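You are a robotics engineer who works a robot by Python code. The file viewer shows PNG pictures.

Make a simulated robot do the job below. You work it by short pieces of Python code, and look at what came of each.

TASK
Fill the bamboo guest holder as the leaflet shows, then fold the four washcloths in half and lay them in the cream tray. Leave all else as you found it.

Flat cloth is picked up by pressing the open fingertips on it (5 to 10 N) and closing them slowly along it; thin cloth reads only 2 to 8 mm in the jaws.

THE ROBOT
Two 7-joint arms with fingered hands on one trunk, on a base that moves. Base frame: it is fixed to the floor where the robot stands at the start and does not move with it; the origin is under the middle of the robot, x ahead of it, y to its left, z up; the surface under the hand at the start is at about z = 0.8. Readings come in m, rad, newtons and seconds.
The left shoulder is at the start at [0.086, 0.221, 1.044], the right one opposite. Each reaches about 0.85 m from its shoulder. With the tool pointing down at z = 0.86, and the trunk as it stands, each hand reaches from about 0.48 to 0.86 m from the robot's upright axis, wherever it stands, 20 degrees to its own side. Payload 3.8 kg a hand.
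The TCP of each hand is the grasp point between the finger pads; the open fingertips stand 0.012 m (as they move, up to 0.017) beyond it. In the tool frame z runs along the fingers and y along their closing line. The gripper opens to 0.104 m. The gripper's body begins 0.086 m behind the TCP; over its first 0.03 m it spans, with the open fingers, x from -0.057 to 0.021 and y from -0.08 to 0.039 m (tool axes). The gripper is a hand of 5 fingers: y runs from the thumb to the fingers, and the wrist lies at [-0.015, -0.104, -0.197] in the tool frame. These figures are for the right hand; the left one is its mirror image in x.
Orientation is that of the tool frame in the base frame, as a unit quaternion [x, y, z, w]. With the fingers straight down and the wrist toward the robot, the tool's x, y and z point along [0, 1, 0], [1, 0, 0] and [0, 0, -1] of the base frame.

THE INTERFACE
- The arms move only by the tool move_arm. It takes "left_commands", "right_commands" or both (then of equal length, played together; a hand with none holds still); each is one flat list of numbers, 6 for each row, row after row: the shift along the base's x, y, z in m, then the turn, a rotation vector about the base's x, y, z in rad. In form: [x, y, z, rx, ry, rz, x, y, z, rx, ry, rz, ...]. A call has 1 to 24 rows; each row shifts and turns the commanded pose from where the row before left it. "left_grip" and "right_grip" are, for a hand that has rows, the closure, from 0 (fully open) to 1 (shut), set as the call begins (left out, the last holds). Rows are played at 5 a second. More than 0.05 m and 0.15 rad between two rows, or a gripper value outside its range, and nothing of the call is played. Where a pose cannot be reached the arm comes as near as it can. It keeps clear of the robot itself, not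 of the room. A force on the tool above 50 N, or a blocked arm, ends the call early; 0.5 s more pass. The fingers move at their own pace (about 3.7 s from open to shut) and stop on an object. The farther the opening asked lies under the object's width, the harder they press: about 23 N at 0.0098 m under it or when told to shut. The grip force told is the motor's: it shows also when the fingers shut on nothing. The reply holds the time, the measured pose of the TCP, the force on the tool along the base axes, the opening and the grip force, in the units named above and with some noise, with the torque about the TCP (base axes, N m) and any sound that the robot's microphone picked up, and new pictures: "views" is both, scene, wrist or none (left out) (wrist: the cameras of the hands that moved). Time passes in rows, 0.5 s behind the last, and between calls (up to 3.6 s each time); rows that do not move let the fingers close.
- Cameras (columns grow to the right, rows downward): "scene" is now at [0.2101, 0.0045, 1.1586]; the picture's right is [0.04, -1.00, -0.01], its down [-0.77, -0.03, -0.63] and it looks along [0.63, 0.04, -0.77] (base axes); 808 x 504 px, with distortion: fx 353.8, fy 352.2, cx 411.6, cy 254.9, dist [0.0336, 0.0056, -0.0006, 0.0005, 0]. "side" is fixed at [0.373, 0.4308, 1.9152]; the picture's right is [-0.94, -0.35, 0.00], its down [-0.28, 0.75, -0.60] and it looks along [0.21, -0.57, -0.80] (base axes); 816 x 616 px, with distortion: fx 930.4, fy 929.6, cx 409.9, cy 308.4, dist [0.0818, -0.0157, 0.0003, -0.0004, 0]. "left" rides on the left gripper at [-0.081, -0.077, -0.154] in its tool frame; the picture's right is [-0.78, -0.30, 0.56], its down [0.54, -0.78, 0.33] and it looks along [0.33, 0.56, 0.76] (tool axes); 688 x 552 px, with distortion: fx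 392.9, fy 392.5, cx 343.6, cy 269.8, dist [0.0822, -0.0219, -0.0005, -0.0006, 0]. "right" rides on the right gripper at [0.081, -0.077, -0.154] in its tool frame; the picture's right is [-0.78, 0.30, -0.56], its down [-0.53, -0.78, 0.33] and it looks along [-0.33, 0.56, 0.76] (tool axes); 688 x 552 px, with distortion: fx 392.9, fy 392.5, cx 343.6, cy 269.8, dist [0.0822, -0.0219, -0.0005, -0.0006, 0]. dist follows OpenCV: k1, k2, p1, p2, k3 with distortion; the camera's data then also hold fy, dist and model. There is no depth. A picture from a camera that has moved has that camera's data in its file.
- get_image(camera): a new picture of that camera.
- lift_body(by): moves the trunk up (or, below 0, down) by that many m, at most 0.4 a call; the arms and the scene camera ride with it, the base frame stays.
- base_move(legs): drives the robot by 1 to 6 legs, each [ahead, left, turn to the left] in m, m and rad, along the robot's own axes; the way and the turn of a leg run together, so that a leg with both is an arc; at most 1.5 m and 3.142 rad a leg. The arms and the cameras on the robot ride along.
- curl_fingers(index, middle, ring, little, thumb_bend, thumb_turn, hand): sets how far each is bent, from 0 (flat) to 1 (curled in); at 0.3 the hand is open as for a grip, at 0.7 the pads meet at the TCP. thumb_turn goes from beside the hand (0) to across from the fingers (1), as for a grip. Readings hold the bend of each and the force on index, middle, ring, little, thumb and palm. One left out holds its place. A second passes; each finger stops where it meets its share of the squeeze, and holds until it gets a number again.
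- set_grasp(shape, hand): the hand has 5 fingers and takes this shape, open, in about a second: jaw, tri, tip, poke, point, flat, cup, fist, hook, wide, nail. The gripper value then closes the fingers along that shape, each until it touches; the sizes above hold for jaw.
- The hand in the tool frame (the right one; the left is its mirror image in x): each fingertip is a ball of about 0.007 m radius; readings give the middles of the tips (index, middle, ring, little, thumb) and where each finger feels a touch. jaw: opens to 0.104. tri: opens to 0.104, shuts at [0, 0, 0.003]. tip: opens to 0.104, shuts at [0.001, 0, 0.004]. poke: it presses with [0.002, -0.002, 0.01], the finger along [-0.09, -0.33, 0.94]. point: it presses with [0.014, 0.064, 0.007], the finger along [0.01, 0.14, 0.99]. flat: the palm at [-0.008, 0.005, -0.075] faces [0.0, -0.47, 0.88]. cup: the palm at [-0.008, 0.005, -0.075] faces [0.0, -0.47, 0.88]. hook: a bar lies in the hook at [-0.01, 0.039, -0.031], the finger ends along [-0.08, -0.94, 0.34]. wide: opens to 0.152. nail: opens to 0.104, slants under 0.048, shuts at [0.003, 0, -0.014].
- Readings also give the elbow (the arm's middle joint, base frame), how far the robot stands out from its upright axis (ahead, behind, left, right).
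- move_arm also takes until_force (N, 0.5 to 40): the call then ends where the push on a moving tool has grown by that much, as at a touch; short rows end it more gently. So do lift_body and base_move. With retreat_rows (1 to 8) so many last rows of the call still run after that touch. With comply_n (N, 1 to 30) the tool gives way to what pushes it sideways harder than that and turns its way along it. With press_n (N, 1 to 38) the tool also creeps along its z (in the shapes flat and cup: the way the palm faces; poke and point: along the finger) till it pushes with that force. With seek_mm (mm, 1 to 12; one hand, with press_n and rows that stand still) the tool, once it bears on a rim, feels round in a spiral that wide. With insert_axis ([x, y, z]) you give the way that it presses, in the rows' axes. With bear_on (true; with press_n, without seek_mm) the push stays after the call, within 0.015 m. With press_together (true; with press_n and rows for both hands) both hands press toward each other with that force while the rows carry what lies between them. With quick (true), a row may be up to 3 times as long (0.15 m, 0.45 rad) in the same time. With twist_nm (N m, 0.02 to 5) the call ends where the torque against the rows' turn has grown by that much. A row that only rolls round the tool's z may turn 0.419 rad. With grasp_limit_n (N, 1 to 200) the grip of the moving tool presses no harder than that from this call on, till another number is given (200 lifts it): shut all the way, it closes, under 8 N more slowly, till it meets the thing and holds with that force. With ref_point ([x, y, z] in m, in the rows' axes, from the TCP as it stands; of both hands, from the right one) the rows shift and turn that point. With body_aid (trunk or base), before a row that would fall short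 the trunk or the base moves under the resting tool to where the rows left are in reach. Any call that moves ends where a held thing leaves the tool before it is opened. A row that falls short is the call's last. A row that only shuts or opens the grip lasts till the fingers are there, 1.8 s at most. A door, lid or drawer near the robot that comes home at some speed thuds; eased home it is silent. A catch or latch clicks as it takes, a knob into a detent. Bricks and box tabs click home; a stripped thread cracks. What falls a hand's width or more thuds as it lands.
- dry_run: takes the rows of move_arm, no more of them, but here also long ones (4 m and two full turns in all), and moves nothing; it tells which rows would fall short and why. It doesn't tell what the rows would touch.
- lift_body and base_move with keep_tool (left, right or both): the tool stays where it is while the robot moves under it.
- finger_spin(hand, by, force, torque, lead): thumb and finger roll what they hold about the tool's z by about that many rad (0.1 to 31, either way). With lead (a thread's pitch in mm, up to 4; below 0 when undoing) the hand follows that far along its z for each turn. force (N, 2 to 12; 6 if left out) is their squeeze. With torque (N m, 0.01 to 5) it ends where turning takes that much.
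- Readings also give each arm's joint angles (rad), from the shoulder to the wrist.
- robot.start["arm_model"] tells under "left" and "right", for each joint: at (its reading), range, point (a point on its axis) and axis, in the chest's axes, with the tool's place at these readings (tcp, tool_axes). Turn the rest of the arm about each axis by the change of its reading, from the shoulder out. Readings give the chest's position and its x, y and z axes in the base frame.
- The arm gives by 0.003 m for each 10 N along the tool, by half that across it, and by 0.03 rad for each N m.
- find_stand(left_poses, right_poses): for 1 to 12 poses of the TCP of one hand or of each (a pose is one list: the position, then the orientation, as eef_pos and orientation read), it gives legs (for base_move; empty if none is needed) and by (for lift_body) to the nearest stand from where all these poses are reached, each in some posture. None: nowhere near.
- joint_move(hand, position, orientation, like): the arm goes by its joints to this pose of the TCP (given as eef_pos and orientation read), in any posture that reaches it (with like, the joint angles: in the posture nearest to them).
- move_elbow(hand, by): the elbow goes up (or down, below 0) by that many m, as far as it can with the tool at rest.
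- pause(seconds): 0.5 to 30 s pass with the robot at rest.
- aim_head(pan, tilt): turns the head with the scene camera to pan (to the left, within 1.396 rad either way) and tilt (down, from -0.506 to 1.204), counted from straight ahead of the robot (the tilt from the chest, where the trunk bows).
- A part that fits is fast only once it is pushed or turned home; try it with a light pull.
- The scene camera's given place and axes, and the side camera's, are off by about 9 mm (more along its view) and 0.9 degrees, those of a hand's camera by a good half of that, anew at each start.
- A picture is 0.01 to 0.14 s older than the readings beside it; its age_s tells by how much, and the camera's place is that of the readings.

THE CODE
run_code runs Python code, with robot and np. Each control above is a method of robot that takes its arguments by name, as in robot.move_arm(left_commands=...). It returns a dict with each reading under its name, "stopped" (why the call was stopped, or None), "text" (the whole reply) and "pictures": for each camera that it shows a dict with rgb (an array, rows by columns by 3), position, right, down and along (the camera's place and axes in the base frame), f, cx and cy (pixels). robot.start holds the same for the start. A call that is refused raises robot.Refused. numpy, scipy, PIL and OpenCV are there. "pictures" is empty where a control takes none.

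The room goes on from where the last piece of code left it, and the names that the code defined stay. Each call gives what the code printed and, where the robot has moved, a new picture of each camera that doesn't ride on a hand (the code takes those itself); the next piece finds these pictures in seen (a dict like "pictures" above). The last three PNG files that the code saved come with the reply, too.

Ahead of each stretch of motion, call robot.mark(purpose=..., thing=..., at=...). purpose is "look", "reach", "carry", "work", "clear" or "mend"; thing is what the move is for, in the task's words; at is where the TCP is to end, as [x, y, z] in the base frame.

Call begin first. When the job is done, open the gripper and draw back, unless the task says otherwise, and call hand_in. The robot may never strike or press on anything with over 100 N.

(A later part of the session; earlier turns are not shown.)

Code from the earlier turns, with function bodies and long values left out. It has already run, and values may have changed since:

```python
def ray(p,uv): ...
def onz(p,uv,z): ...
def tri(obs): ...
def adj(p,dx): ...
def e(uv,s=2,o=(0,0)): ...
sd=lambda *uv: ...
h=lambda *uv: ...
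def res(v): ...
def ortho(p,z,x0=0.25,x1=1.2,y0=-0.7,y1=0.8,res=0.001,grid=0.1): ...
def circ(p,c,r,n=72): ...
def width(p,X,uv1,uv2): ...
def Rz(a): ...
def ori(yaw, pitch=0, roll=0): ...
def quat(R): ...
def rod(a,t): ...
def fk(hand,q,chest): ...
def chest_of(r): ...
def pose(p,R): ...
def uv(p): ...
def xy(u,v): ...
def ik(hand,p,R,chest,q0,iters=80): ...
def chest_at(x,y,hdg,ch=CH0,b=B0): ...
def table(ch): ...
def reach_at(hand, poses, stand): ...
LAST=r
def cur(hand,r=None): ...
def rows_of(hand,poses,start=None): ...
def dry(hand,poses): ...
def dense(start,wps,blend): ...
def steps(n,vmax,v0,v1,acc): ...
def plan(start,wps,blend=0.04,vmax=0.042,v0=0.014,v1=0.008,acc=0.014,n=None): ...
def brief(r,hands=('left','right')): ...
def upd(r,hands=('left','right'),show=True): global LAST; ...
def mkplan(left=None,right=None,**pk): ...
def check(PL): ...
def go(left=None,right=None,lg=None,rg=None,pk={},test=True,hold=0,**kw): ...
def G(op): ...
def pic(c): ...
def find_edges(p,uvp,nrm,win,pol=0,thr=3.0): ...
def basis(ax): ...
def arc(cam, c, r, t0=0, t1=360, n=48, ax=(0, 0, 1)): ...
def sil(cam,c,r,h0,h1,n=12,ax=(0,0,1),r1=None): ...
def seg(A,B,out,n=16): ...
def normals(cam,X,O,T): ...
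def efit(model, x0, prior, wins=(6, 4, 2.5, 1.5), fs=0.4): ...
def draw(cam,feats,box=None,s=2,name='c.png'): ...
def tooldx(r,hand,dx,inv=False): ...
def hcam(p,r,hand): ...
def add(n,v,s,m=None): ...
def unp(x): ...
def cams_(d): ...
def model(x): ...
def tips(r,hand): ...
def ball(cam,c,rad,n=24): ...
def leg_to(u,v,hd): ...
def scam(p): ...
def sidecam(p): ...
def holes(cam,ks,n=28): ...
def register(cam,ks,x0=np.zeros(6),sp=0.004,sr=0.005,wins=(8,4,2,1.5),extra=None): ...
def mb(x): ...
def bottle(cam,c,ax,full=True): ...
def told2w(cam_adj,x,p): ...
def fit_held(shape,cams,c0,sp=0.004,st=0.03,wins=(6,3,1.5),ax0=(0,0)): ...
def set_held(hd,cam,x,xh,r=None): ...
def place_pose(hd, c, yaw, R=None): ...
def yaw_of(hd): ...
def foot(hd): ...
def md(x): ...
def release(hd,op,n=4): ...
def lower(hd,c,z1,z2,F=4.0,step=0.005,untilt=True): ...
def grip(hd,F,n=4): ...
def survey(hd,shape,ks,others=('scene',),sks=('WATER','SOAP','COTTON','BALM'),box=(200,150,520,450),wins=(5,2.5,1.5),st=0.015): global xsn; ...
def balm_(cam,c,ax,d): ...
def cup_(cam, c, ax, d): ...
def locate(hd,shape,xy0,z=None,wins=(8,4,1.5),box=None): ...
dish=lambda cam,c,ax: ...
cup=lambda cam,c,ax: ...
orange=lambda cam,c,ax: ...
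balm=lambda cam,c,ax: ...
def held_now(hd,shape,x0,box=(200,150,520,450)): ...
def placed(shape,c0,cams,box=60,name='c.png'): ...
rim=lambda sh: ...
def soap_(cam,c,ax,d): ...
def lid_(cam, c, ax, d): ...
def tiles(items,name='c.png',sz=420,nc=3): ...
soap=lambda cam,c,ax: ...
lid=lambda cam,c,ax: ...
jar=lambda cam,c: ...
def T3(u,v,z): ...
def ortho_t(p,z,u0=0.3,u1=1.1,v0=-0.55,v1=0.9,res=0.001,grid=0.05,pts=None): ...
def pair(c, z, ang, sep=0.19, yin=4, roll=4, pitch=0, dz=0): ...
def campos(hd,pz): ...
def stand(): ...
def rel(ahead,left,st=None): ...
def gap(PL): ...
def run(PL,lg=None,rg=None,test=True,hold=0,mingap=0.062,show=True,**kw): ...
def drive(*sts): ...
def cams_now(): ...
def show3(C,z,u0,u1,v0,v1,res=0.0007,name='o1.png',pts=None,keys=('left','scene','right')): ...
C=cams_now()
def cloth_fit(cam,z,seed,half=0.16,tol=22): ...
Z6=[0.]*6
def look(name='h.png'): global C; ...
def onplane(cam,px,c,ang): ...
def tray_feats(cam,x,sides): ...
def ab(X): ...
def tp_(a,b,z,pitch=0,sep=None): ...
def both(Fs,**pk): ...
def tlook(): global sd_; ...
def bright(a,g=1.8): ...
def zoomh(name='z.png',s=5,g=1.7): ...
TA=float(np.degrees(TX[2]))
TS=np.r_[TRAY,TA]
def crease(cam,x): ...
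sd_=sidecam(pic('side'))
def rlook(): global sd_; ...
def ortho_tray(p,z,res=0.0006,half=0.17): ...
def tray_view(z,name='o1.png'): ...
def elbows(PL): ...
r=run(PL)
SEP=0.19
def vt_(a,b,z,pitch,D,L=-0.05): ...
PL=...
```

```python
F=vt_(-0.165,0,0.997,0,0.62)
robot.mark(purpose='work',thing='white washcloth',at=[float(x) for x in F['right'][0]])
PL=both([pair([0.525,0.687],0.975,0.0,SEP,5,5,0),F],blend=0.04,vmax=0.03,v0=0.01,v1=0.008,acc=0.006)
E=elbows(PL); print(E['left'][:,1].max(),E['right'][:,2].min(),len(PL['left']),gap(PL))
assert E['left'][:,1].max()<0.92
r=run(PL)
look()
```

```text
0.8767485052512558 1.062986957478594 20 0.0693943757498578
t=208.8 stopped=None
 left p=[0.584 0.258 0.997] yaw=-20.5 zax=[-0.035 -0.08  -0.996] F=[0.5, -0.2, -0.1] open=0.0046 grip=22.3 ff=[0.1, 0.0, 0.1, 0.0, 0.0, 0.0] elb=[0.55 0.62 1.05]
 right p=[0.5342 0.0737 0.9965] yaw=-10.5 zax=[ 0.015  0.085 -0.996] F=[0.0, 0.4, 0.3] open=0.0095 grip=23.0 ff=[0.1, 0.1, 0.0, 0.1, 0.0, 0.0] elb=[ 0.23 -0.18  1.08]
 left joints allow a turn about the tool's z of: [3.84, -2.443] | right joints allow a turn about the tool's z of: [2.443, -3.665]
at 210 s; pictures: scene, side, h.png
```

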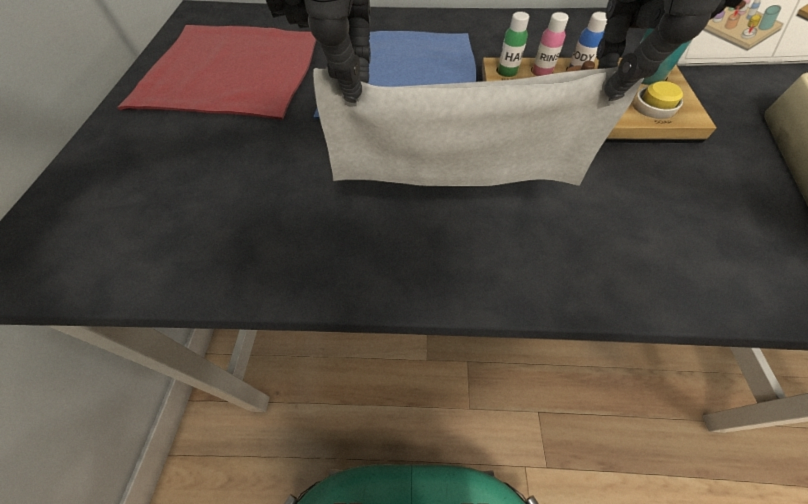

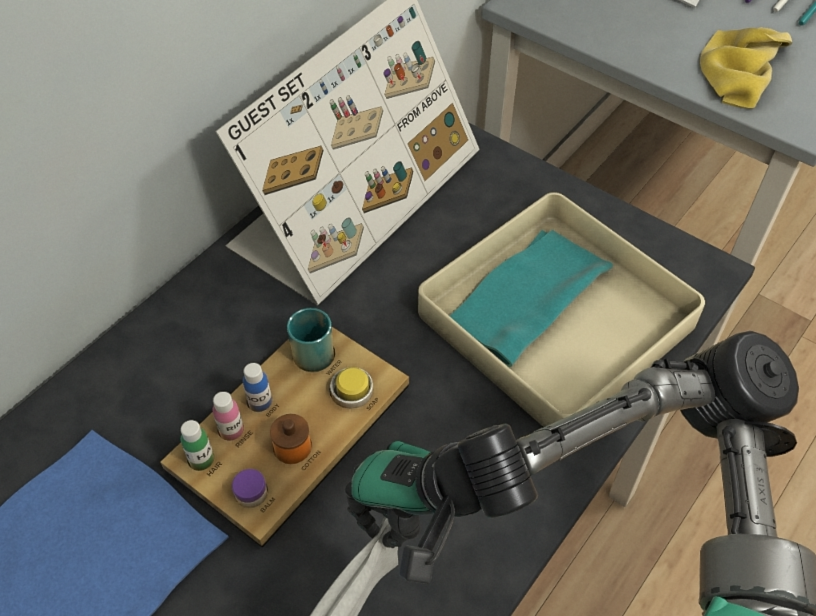

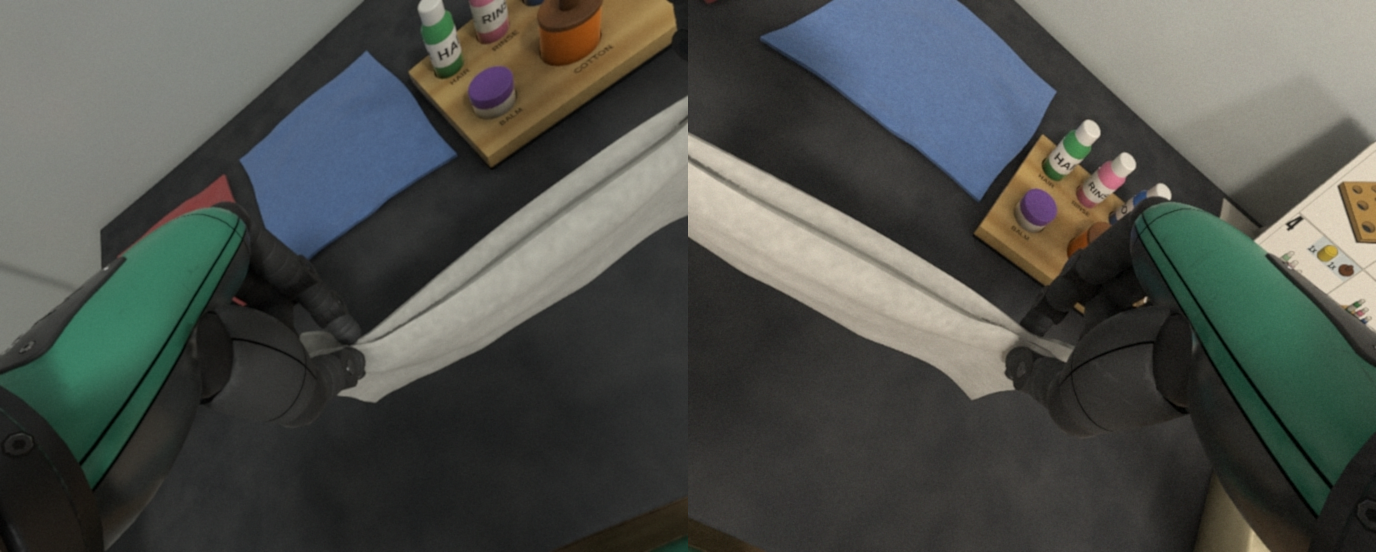

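```python
st=stand(); cc=(uv(cur('left')[0])+uv(cur('right')[0]))/2; print(cc)
for px in [(334,180),(581,185),(450,186),(314,68),(640,80)]: print(px,onplane(C['scene'],np.array(px,float),cc,st[2]))
SN=np.r_[rel(-0.62,0.05,TS),TA]; print(SN,TS)
robot.mark(purpose='carry',thing='white washcloth',at=[float(x) for x in tp_(-0.165,0,0.997)['right'][0]])
r=drive(SN)
tlook()
```

```text
[0.4884 0.3187]
(334, 180) [0.4855 0.4514 0.8858]
(581, 185) [0.4909 0.2022 0.8799]
(450, 186) [0.4881 0.334  0.8783]
(314, 68) [0.4857 0.4447 0.9991]
(640, 80) [0.4909 0.2041 0.9895]
[ -0.0474  -0.0989 -10.364 ] [  0.5535  -0.2596 -10.364 ]
t=213.0 stopped=None
 left p=[ 0.3622 -0.2367  0.9968] yaw=-31.1 zax=[-0.047 -0.07  -0.996] F=[-0.2, -0.4, 0.0] open=0.0046 grip=23.1 ff=[0.0, 0.0, 0.0, 0.0, 0.0, 0.0] elb=[0.4  0.12 1.05]
 right p=[ 0.2783 -0.4086  0.9971] yaw=-21.3 zax=[ 0.028  0.08  -0.996] F=[0.1, 0.5, 0.2] open=0.0093 grip=23.0 ff=[0.0, 0.1, 0.1, 0.1, 0.0, 0.0] elb=[-0.06 -0.6   1.08]
stand [-0.0402 -0.0958 -9.4123] [0.5, 0.34, 0.45, 0.54]
hands [-0.161   0.1091  0.9968] [-0.1578 -0.0822  0.9971]
at 214 s; pictures: scene, side, h.png, c.png, c2.png
```

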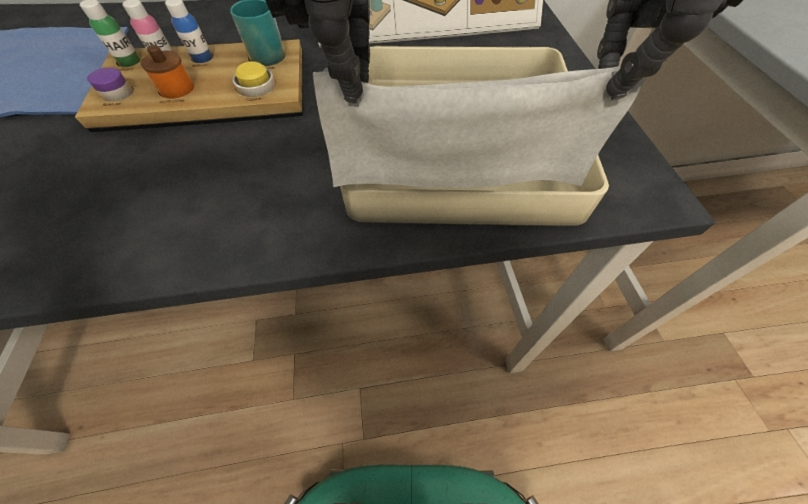

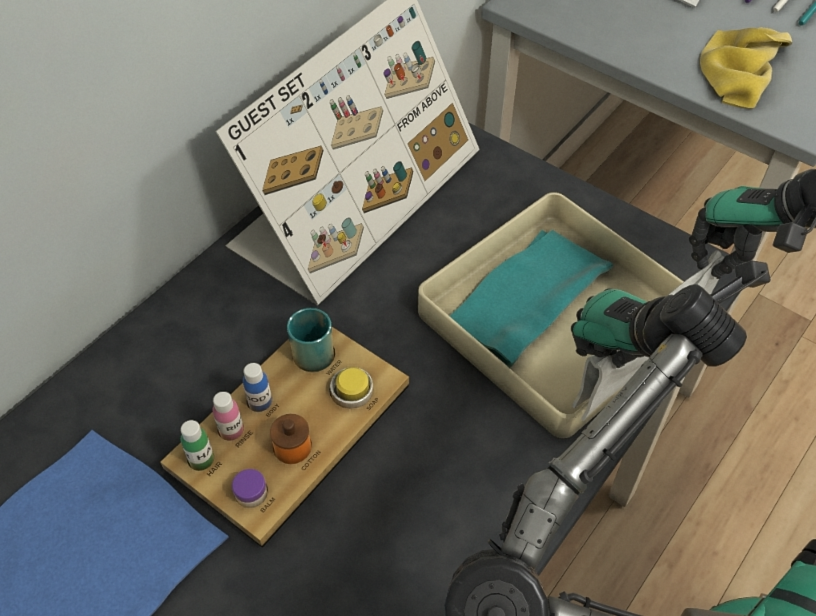

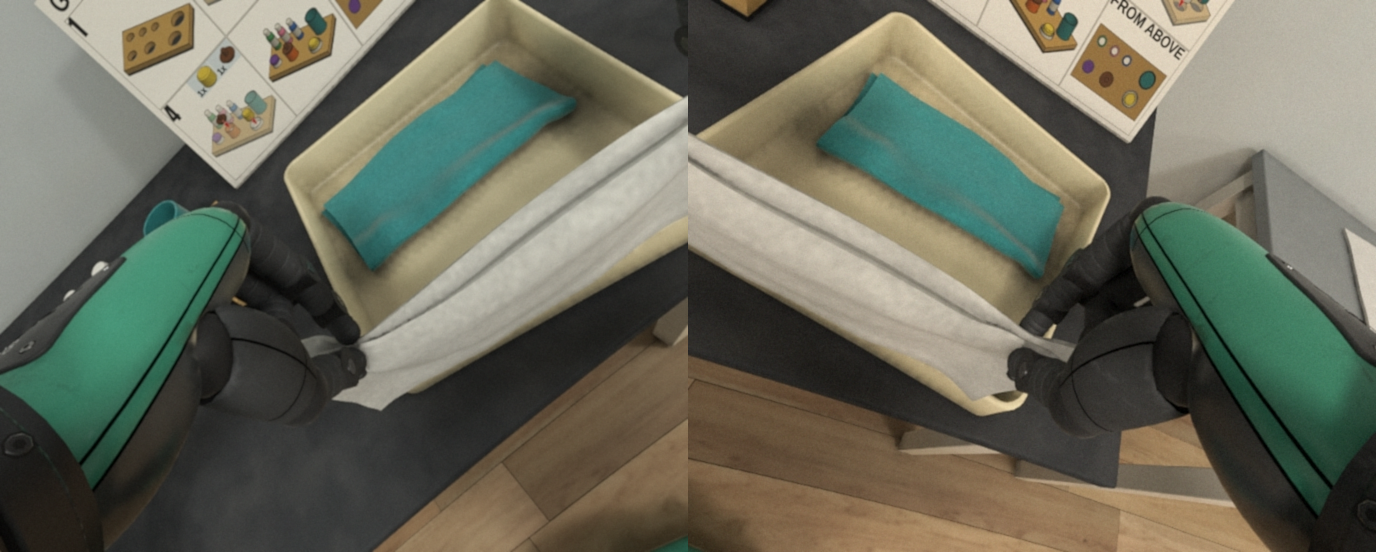

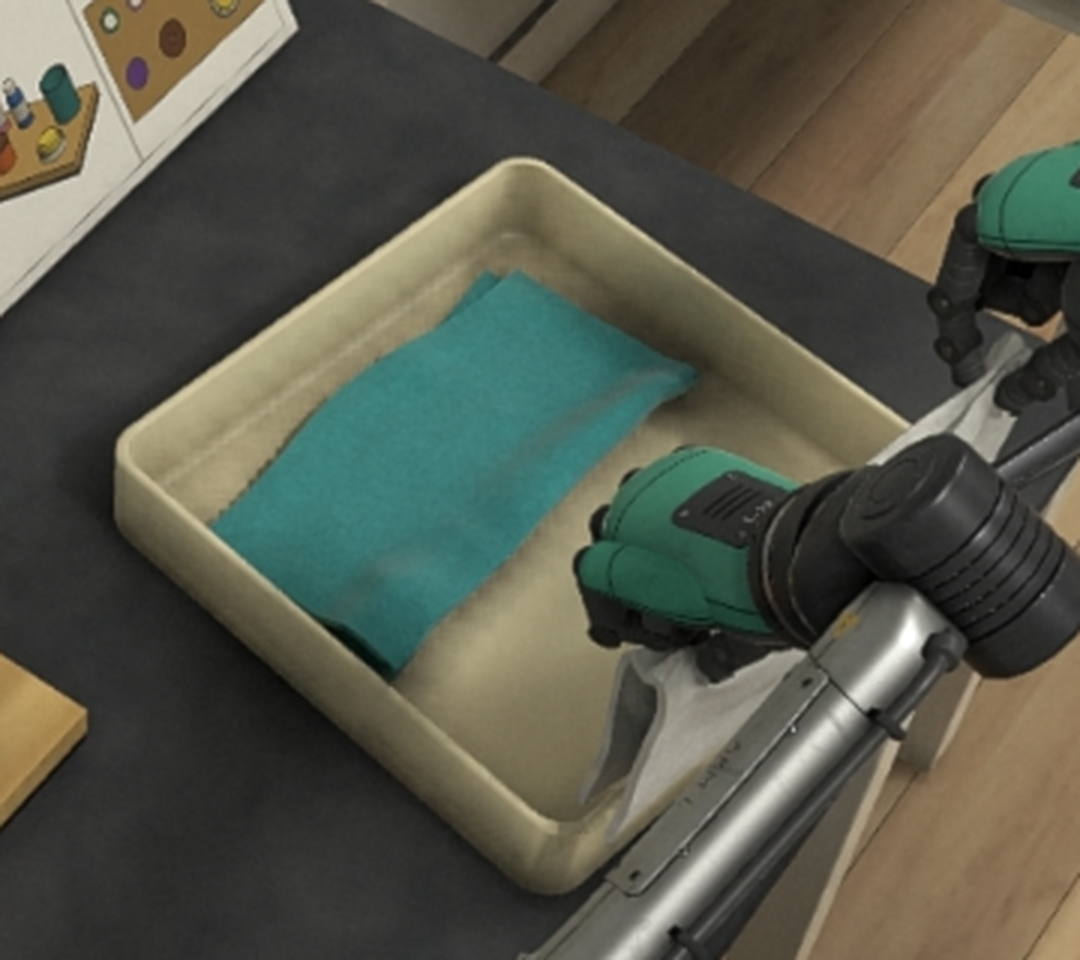

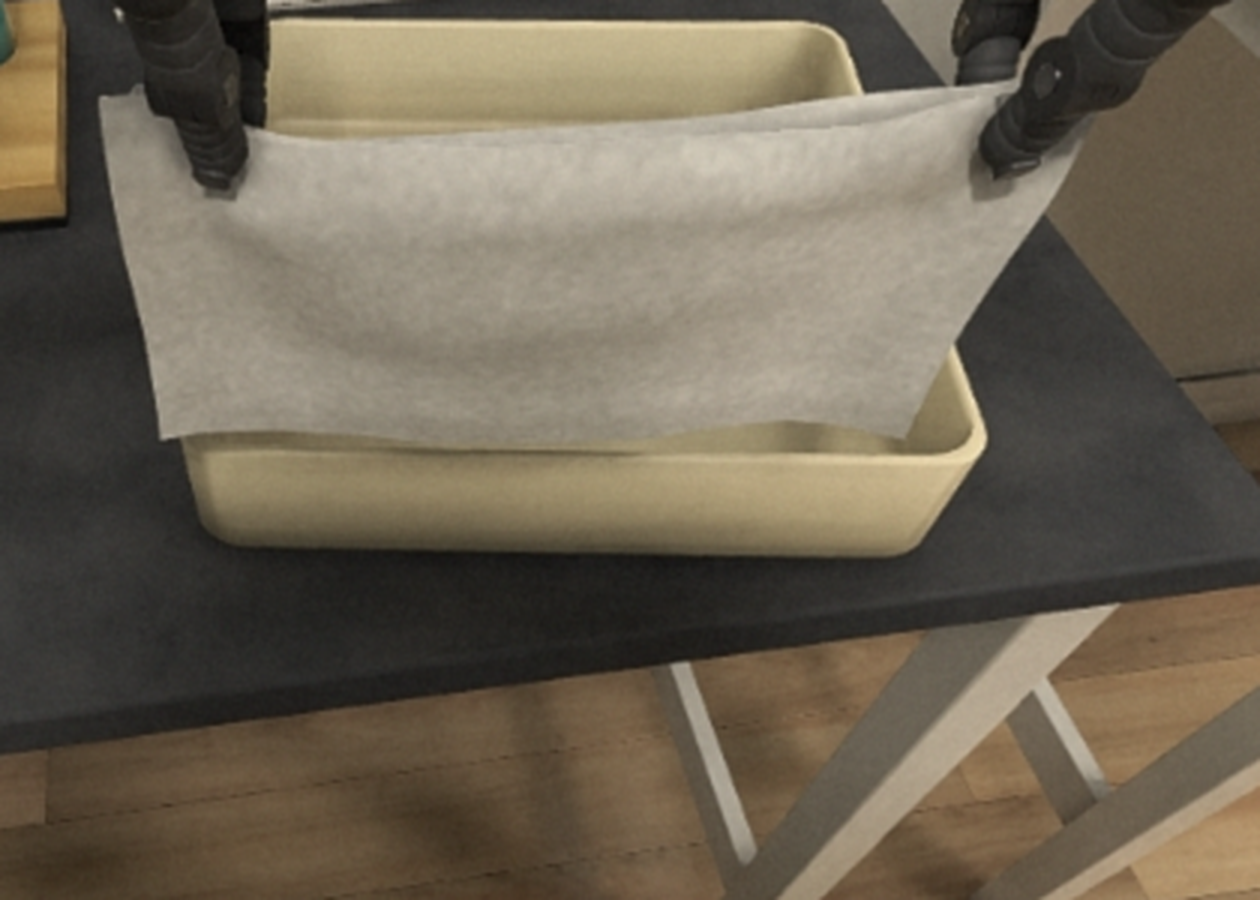

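```python
tray_view(0.857)
# flap corners
for nm,obs in {'nearL':[(C['scene'],np.array([333.7,186.])),(sd_,np.array([380+610/3,140+838/3])),(C['left'],np.array([382,410.]))],
               'farL':[(sd_,np.array([380+582/3,140+800/3])),(C['left'],np.array([333,400.]))],
               'nearR':[(C['scene'],np.array([582,185.5])),(C['right'],np.array([974-688,400.]))]}.items():
    X,e=tri(obs); print(nm,ab(X),np.round(e,1))
```

```text
nearL [-0.1656  0.1448  0.8813] [0.2 0.4 1. ]
farL [-0.1556  0.1603  0.919 ] [0.6 1.1]
nearR [-0.1618 -0.1031  0.8834] [0.5 0.6]
at 214 s; pictures: o1.png
```

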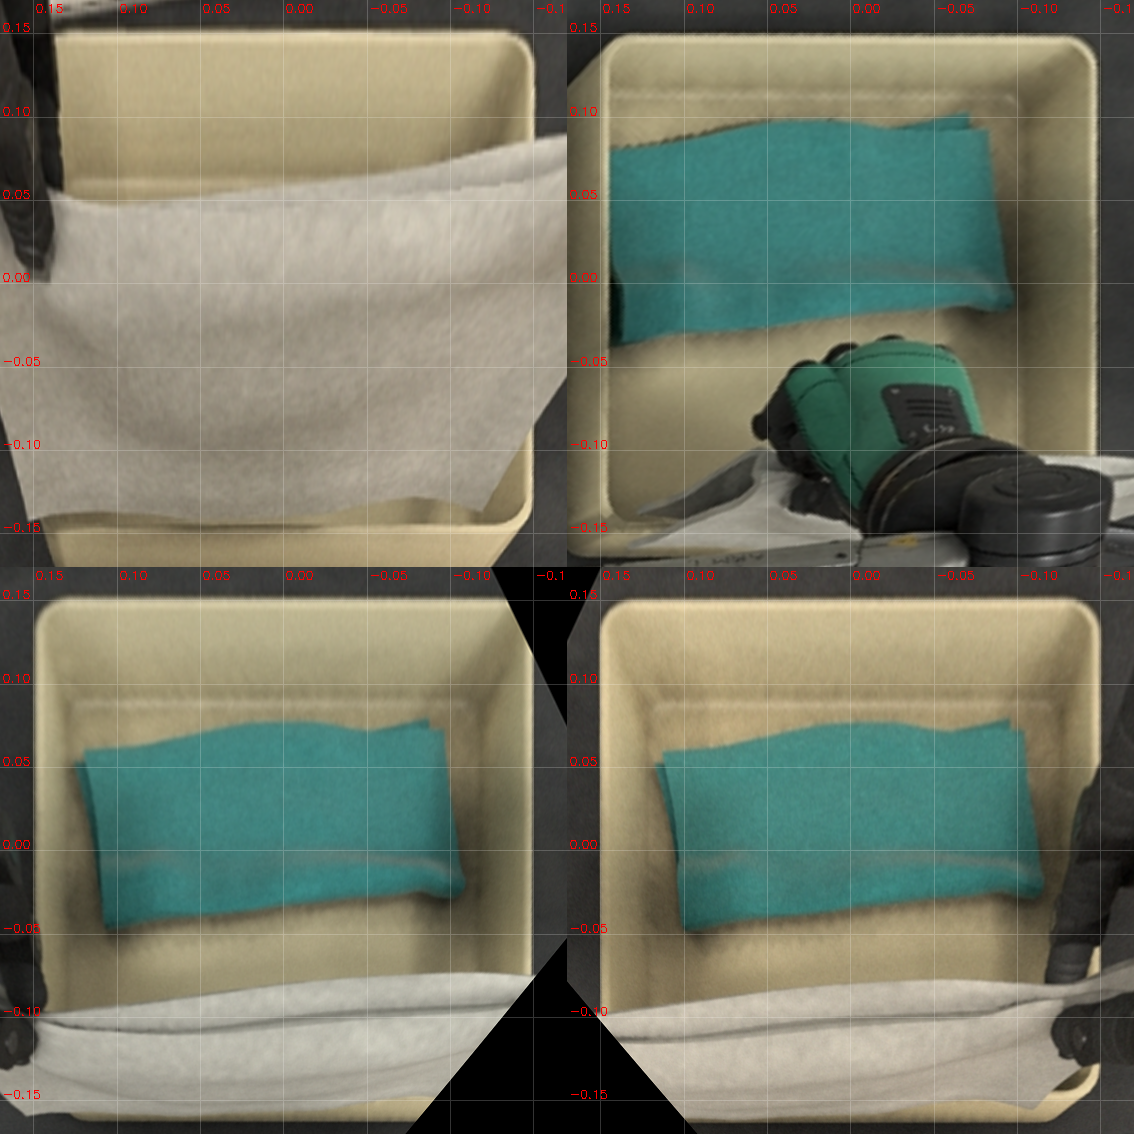

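```python
def onb(cam,px,b):
    d=ray(cam,np.array(px,float))[0]; f=lambda t: ab(cam['position']+t*d); t=(b-f(0)[1])/(f(1)[1]-f(0)[1]); return f(t)
print(onb(sd_,[380+582/3,140+800/3],0.145),onb(C['left'],[333,400],0.145))
b0=-0.007
Fs=[tp_(-0.180,b0,0.99,-2),tp_(-0.174,b0,0.935,-5),tp_(-0.10,b0,0.892,-14),tp_(-0.035,b0,0.85,-21)]
PL=both(Fs,blend=[.02,.025,.03],vmax=.022,v0=.008,v1=.008,acc=.005)
print(len(PL['left']),gap(PL),check(PL))
E=elbows(PL); print(E['left'][:,2].min(),E['right'][:,2].min())
robot.mark(purpose='carry',thing='white washcloth',at=[float(x) for x in tp_(-0.02,b0,0.835,-22)['right'][0]])
r=run(PL)
tlook()
```

```text
[-0.1478  0.145   0.891 ] [-0.1666  0.145   0.9509]
16 0.06906899334332868 every row is in reach
0.9989802240935582 1.0351706583334712
t=217.7 stopped=None
 left p=[ 0.464  -0.3137  0.8498] yaw=-32.6 zax=[-0.365  0.088 -0.927] F=[0.1, -0.1, 0.2] open=0.0037 grip=23.0 ff=[0.1, 0.0, 0.0, 0.0, 0.0, 0.0] elb=[0.4  0.05 1.  ]
 right p=[ 0.378  -0.4829  0.8492] yaw=-21.5 zax=[-0.282  0.244 -0.928] F=[-0.3, 1.7, 0.2] open=0.0083 grip=23.2 ff=[0.0, 0.0, 0.1, 0.0, 0.1, 0.0] elb=[ 0.02 -0.59  1.03]
 left joints allow a turn about the tool's z of: [1.745, -1.571] | right joints allow a turn about the tool's z of: [1.92, -1.92]
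hands [-0.0353  0.0866  0.8498] [-0.0353 -0.1032  0.8492]
at 218 s; pictures: scene, side, h.png, c.png, c2.png
```

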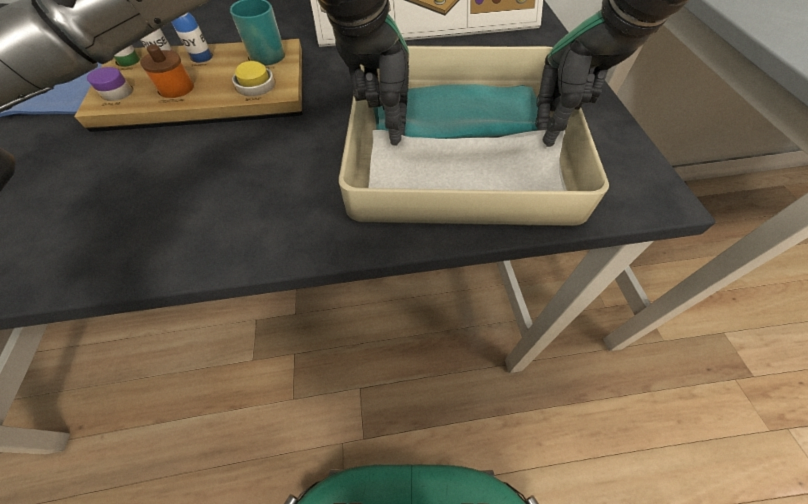

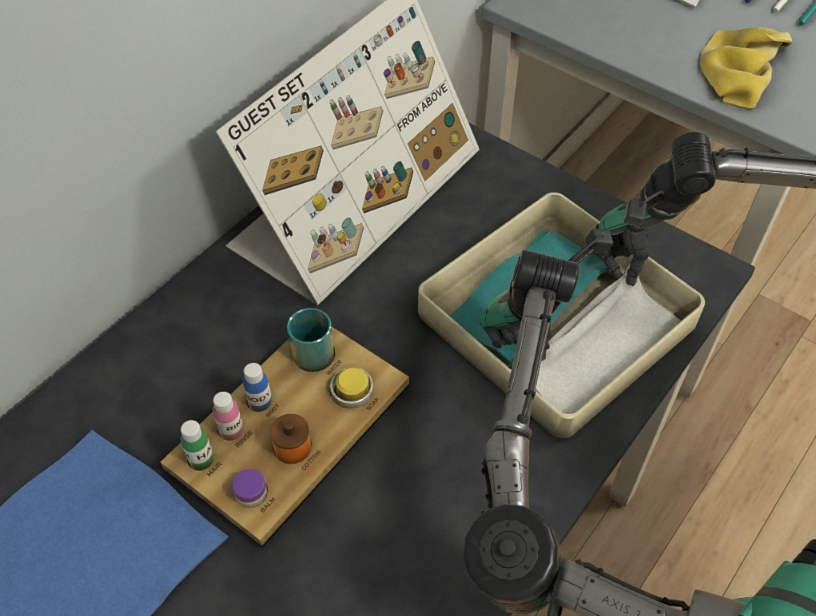

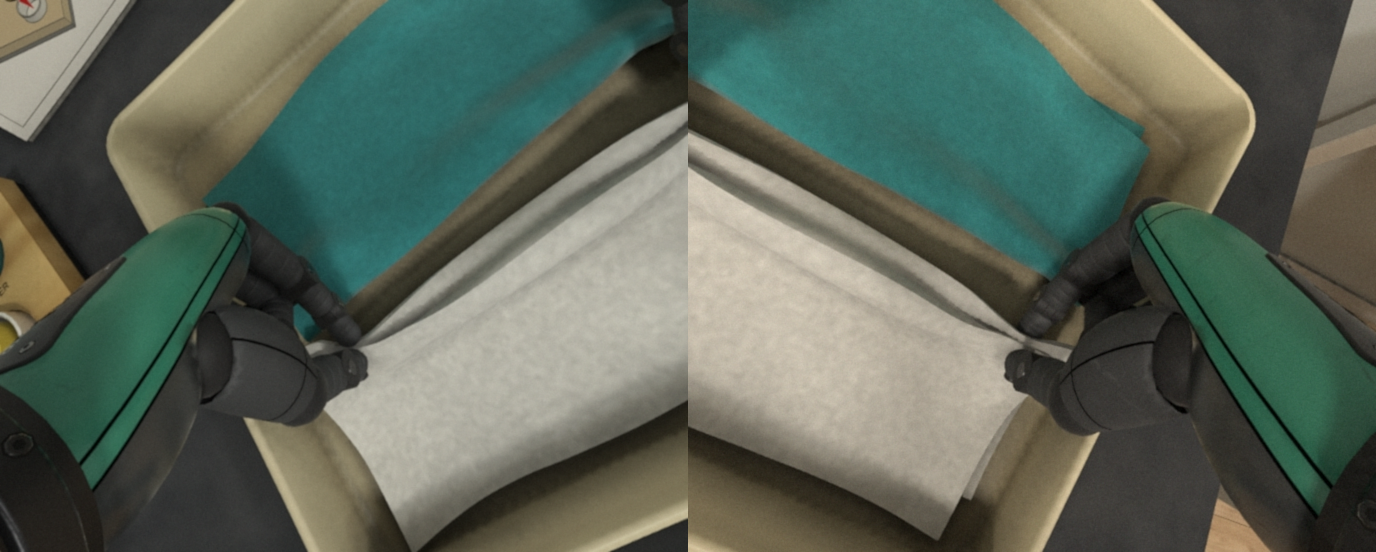

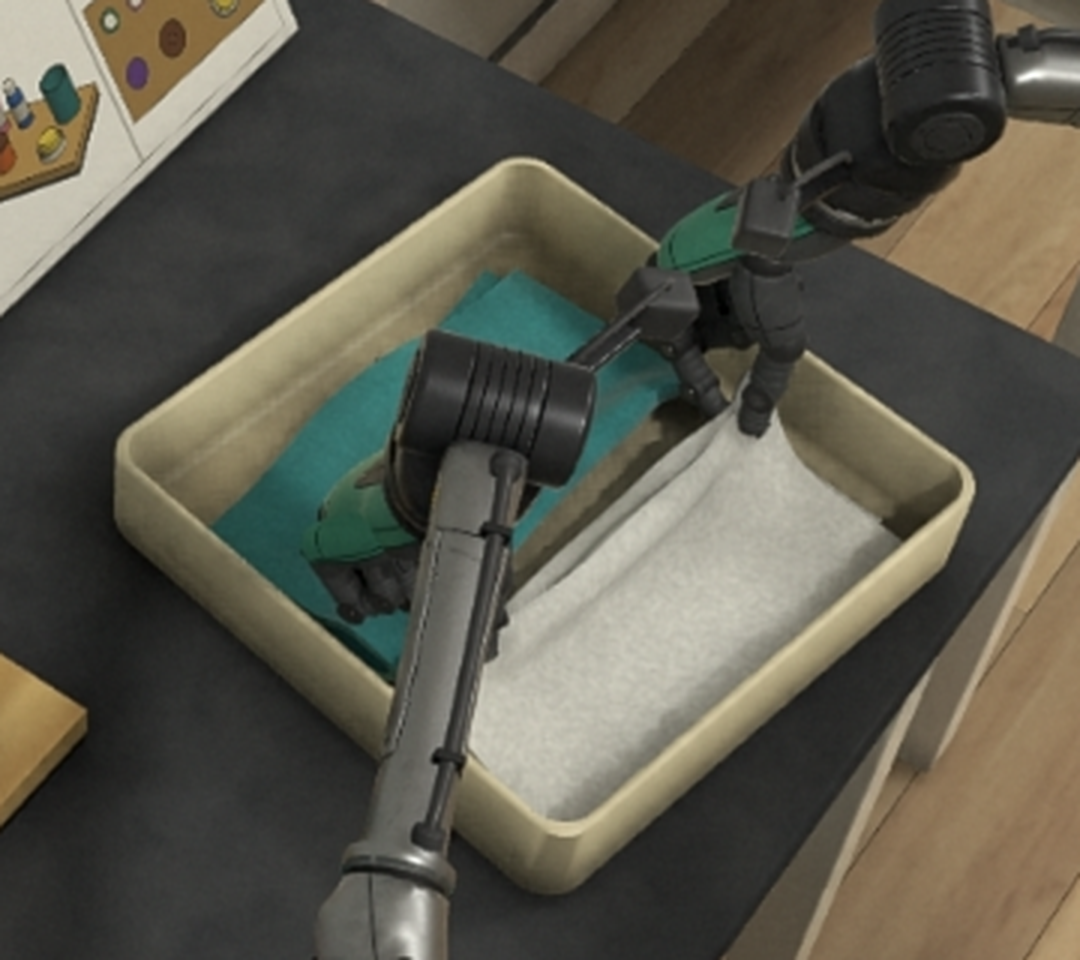

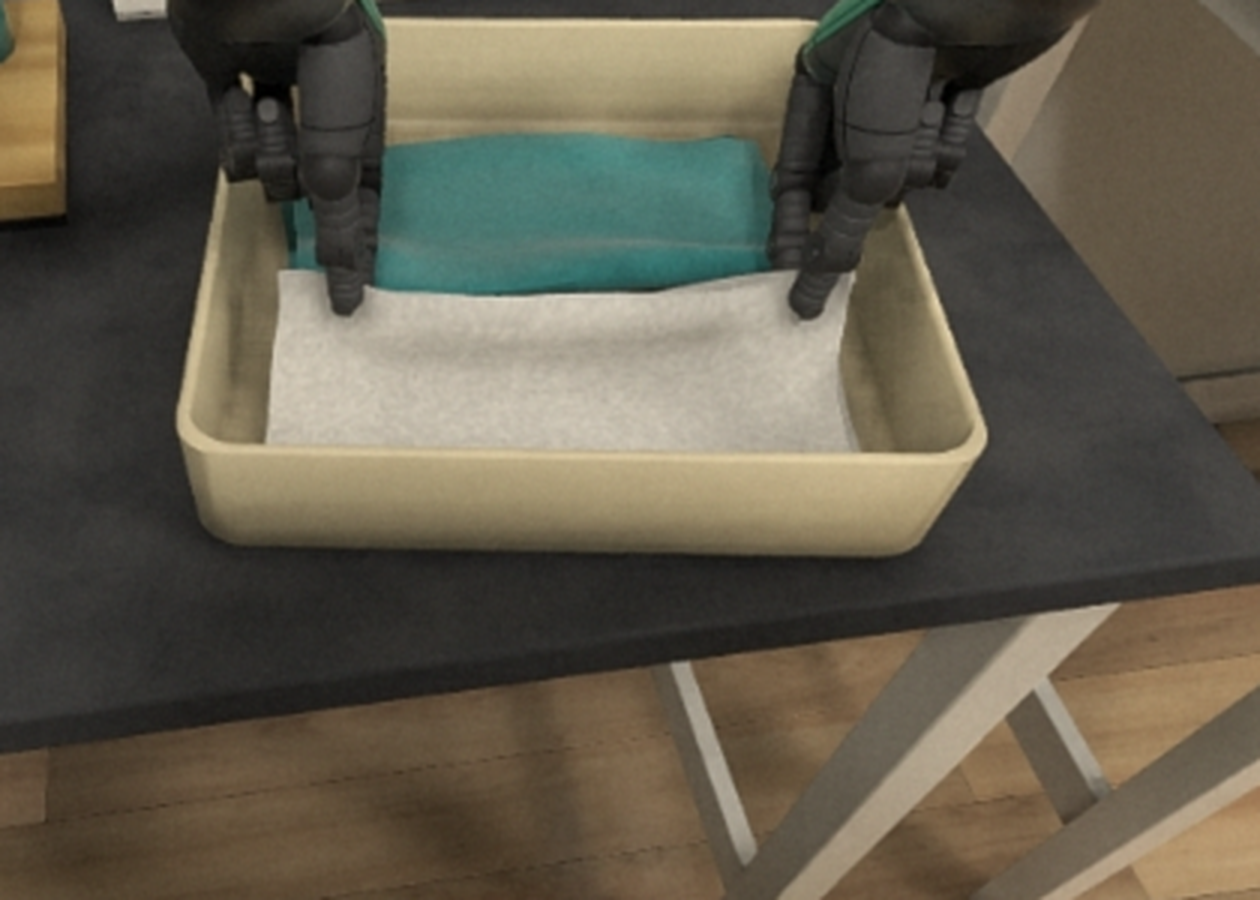

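```python
tray_view(0.812)
for nm,cam,px in [('Lcorner',C['left'],(414,551)),('Rcorner',C['right'],(938-688,541)),('Rlow',C['right'],(972-688,500))]:
    d=ray(cam,np.array(px,float))[0]; t=(0.813-cam['position'][2])/d[2]; print(nm,ab(cam['position']+t*d))
for hd in ('left','right'): print(np.array([ab(x) for x in tips(LAST,hd)]))
```

```text
Lcorner [-0.1388  0.1237  0.813 ]
Rcorner [-0.136  -0.1235  0.813 ]
Rlow [-0.1139 -0.1286  0.813 ]
[[-0.0314  0.0842  0.8462]
 [-0.0146  0.0999  0.9041]
 [-0.0141  0.117   0.9093]
 [-0.0128  0.1297  0.9127]
 [-0.0467  0.0881  0.8519]]
[[-0.0283 -0.0996  0.8428]
 [-0.0154 -0.1178  0.9033]
 [-0.0129 -0.1343  0.9085]
 [-0.0124 -0.1472  0.9132]
 [-0.0453 -0.1039  0.8498]]
at 218 s; pictures: o1.png
```

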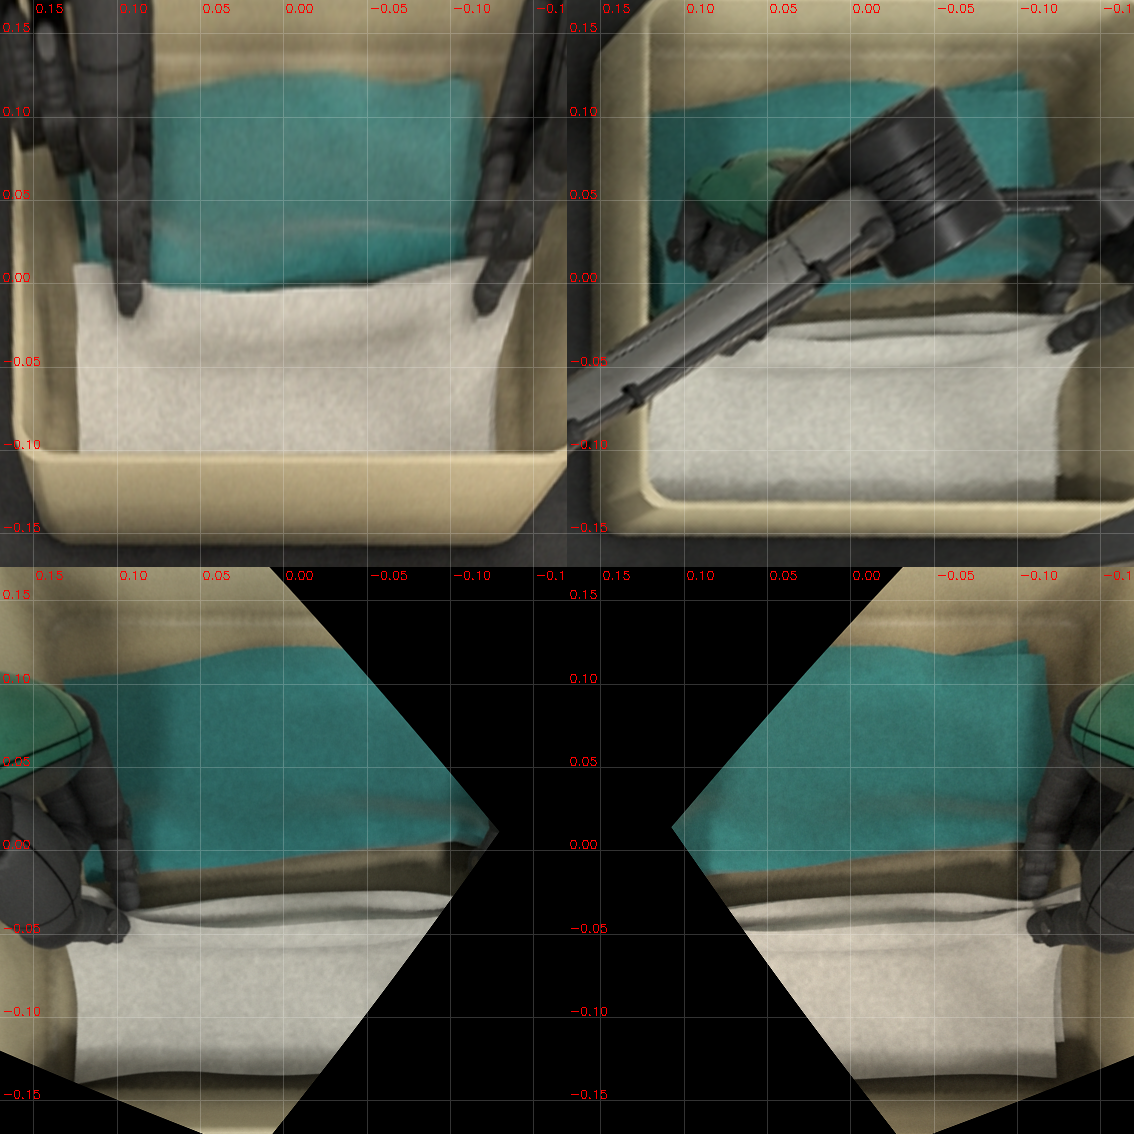

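```python
PL=both([tp_(-0.014,-0.006,0.837,-23)],vmax=.008,v0=.005,v1=.004,acc=.003)
r=run(PL,until_force=3.5)
tlook(); tray_view(0.812)
```

```text
t=219.3 stopped=None
 left p=[ 0.4837 -0.3212  0.8376] yaw=-32.0 zax=[-0.391  0.097 -0.915] F=[-0.2, 0.0, 0.0] open=0.0037 grip=23.2 ff=[0.1, 0.0, 0.0, 0.0, 0.0, 0.0] elb=[0.39 0.04 1.  ]
 right p=[ 0.3982 -0.4904  0.838 ] yaw=-21.6 zax=[-0.313  0.26  -0.914] F=[-0.1, 1.6, 0.4] open=0.0083 grip=23.0 ff=[0.0, 0.0, 0.0, 0.1, 0.1, 0.0] elb=[ 0.04 -0.58  1.03]
 left joints allow a turn about the tool's z of: [1.571, -1.222] | right joints allow a turn about the tool's z of: [1.745, -1.571]
hands [-0.0144  0.0888  0.8376] [-0.0139 -0.1007  0.838 ]
at 219 s; pictures: scene, side, c.png, c2.png, o1.png
```

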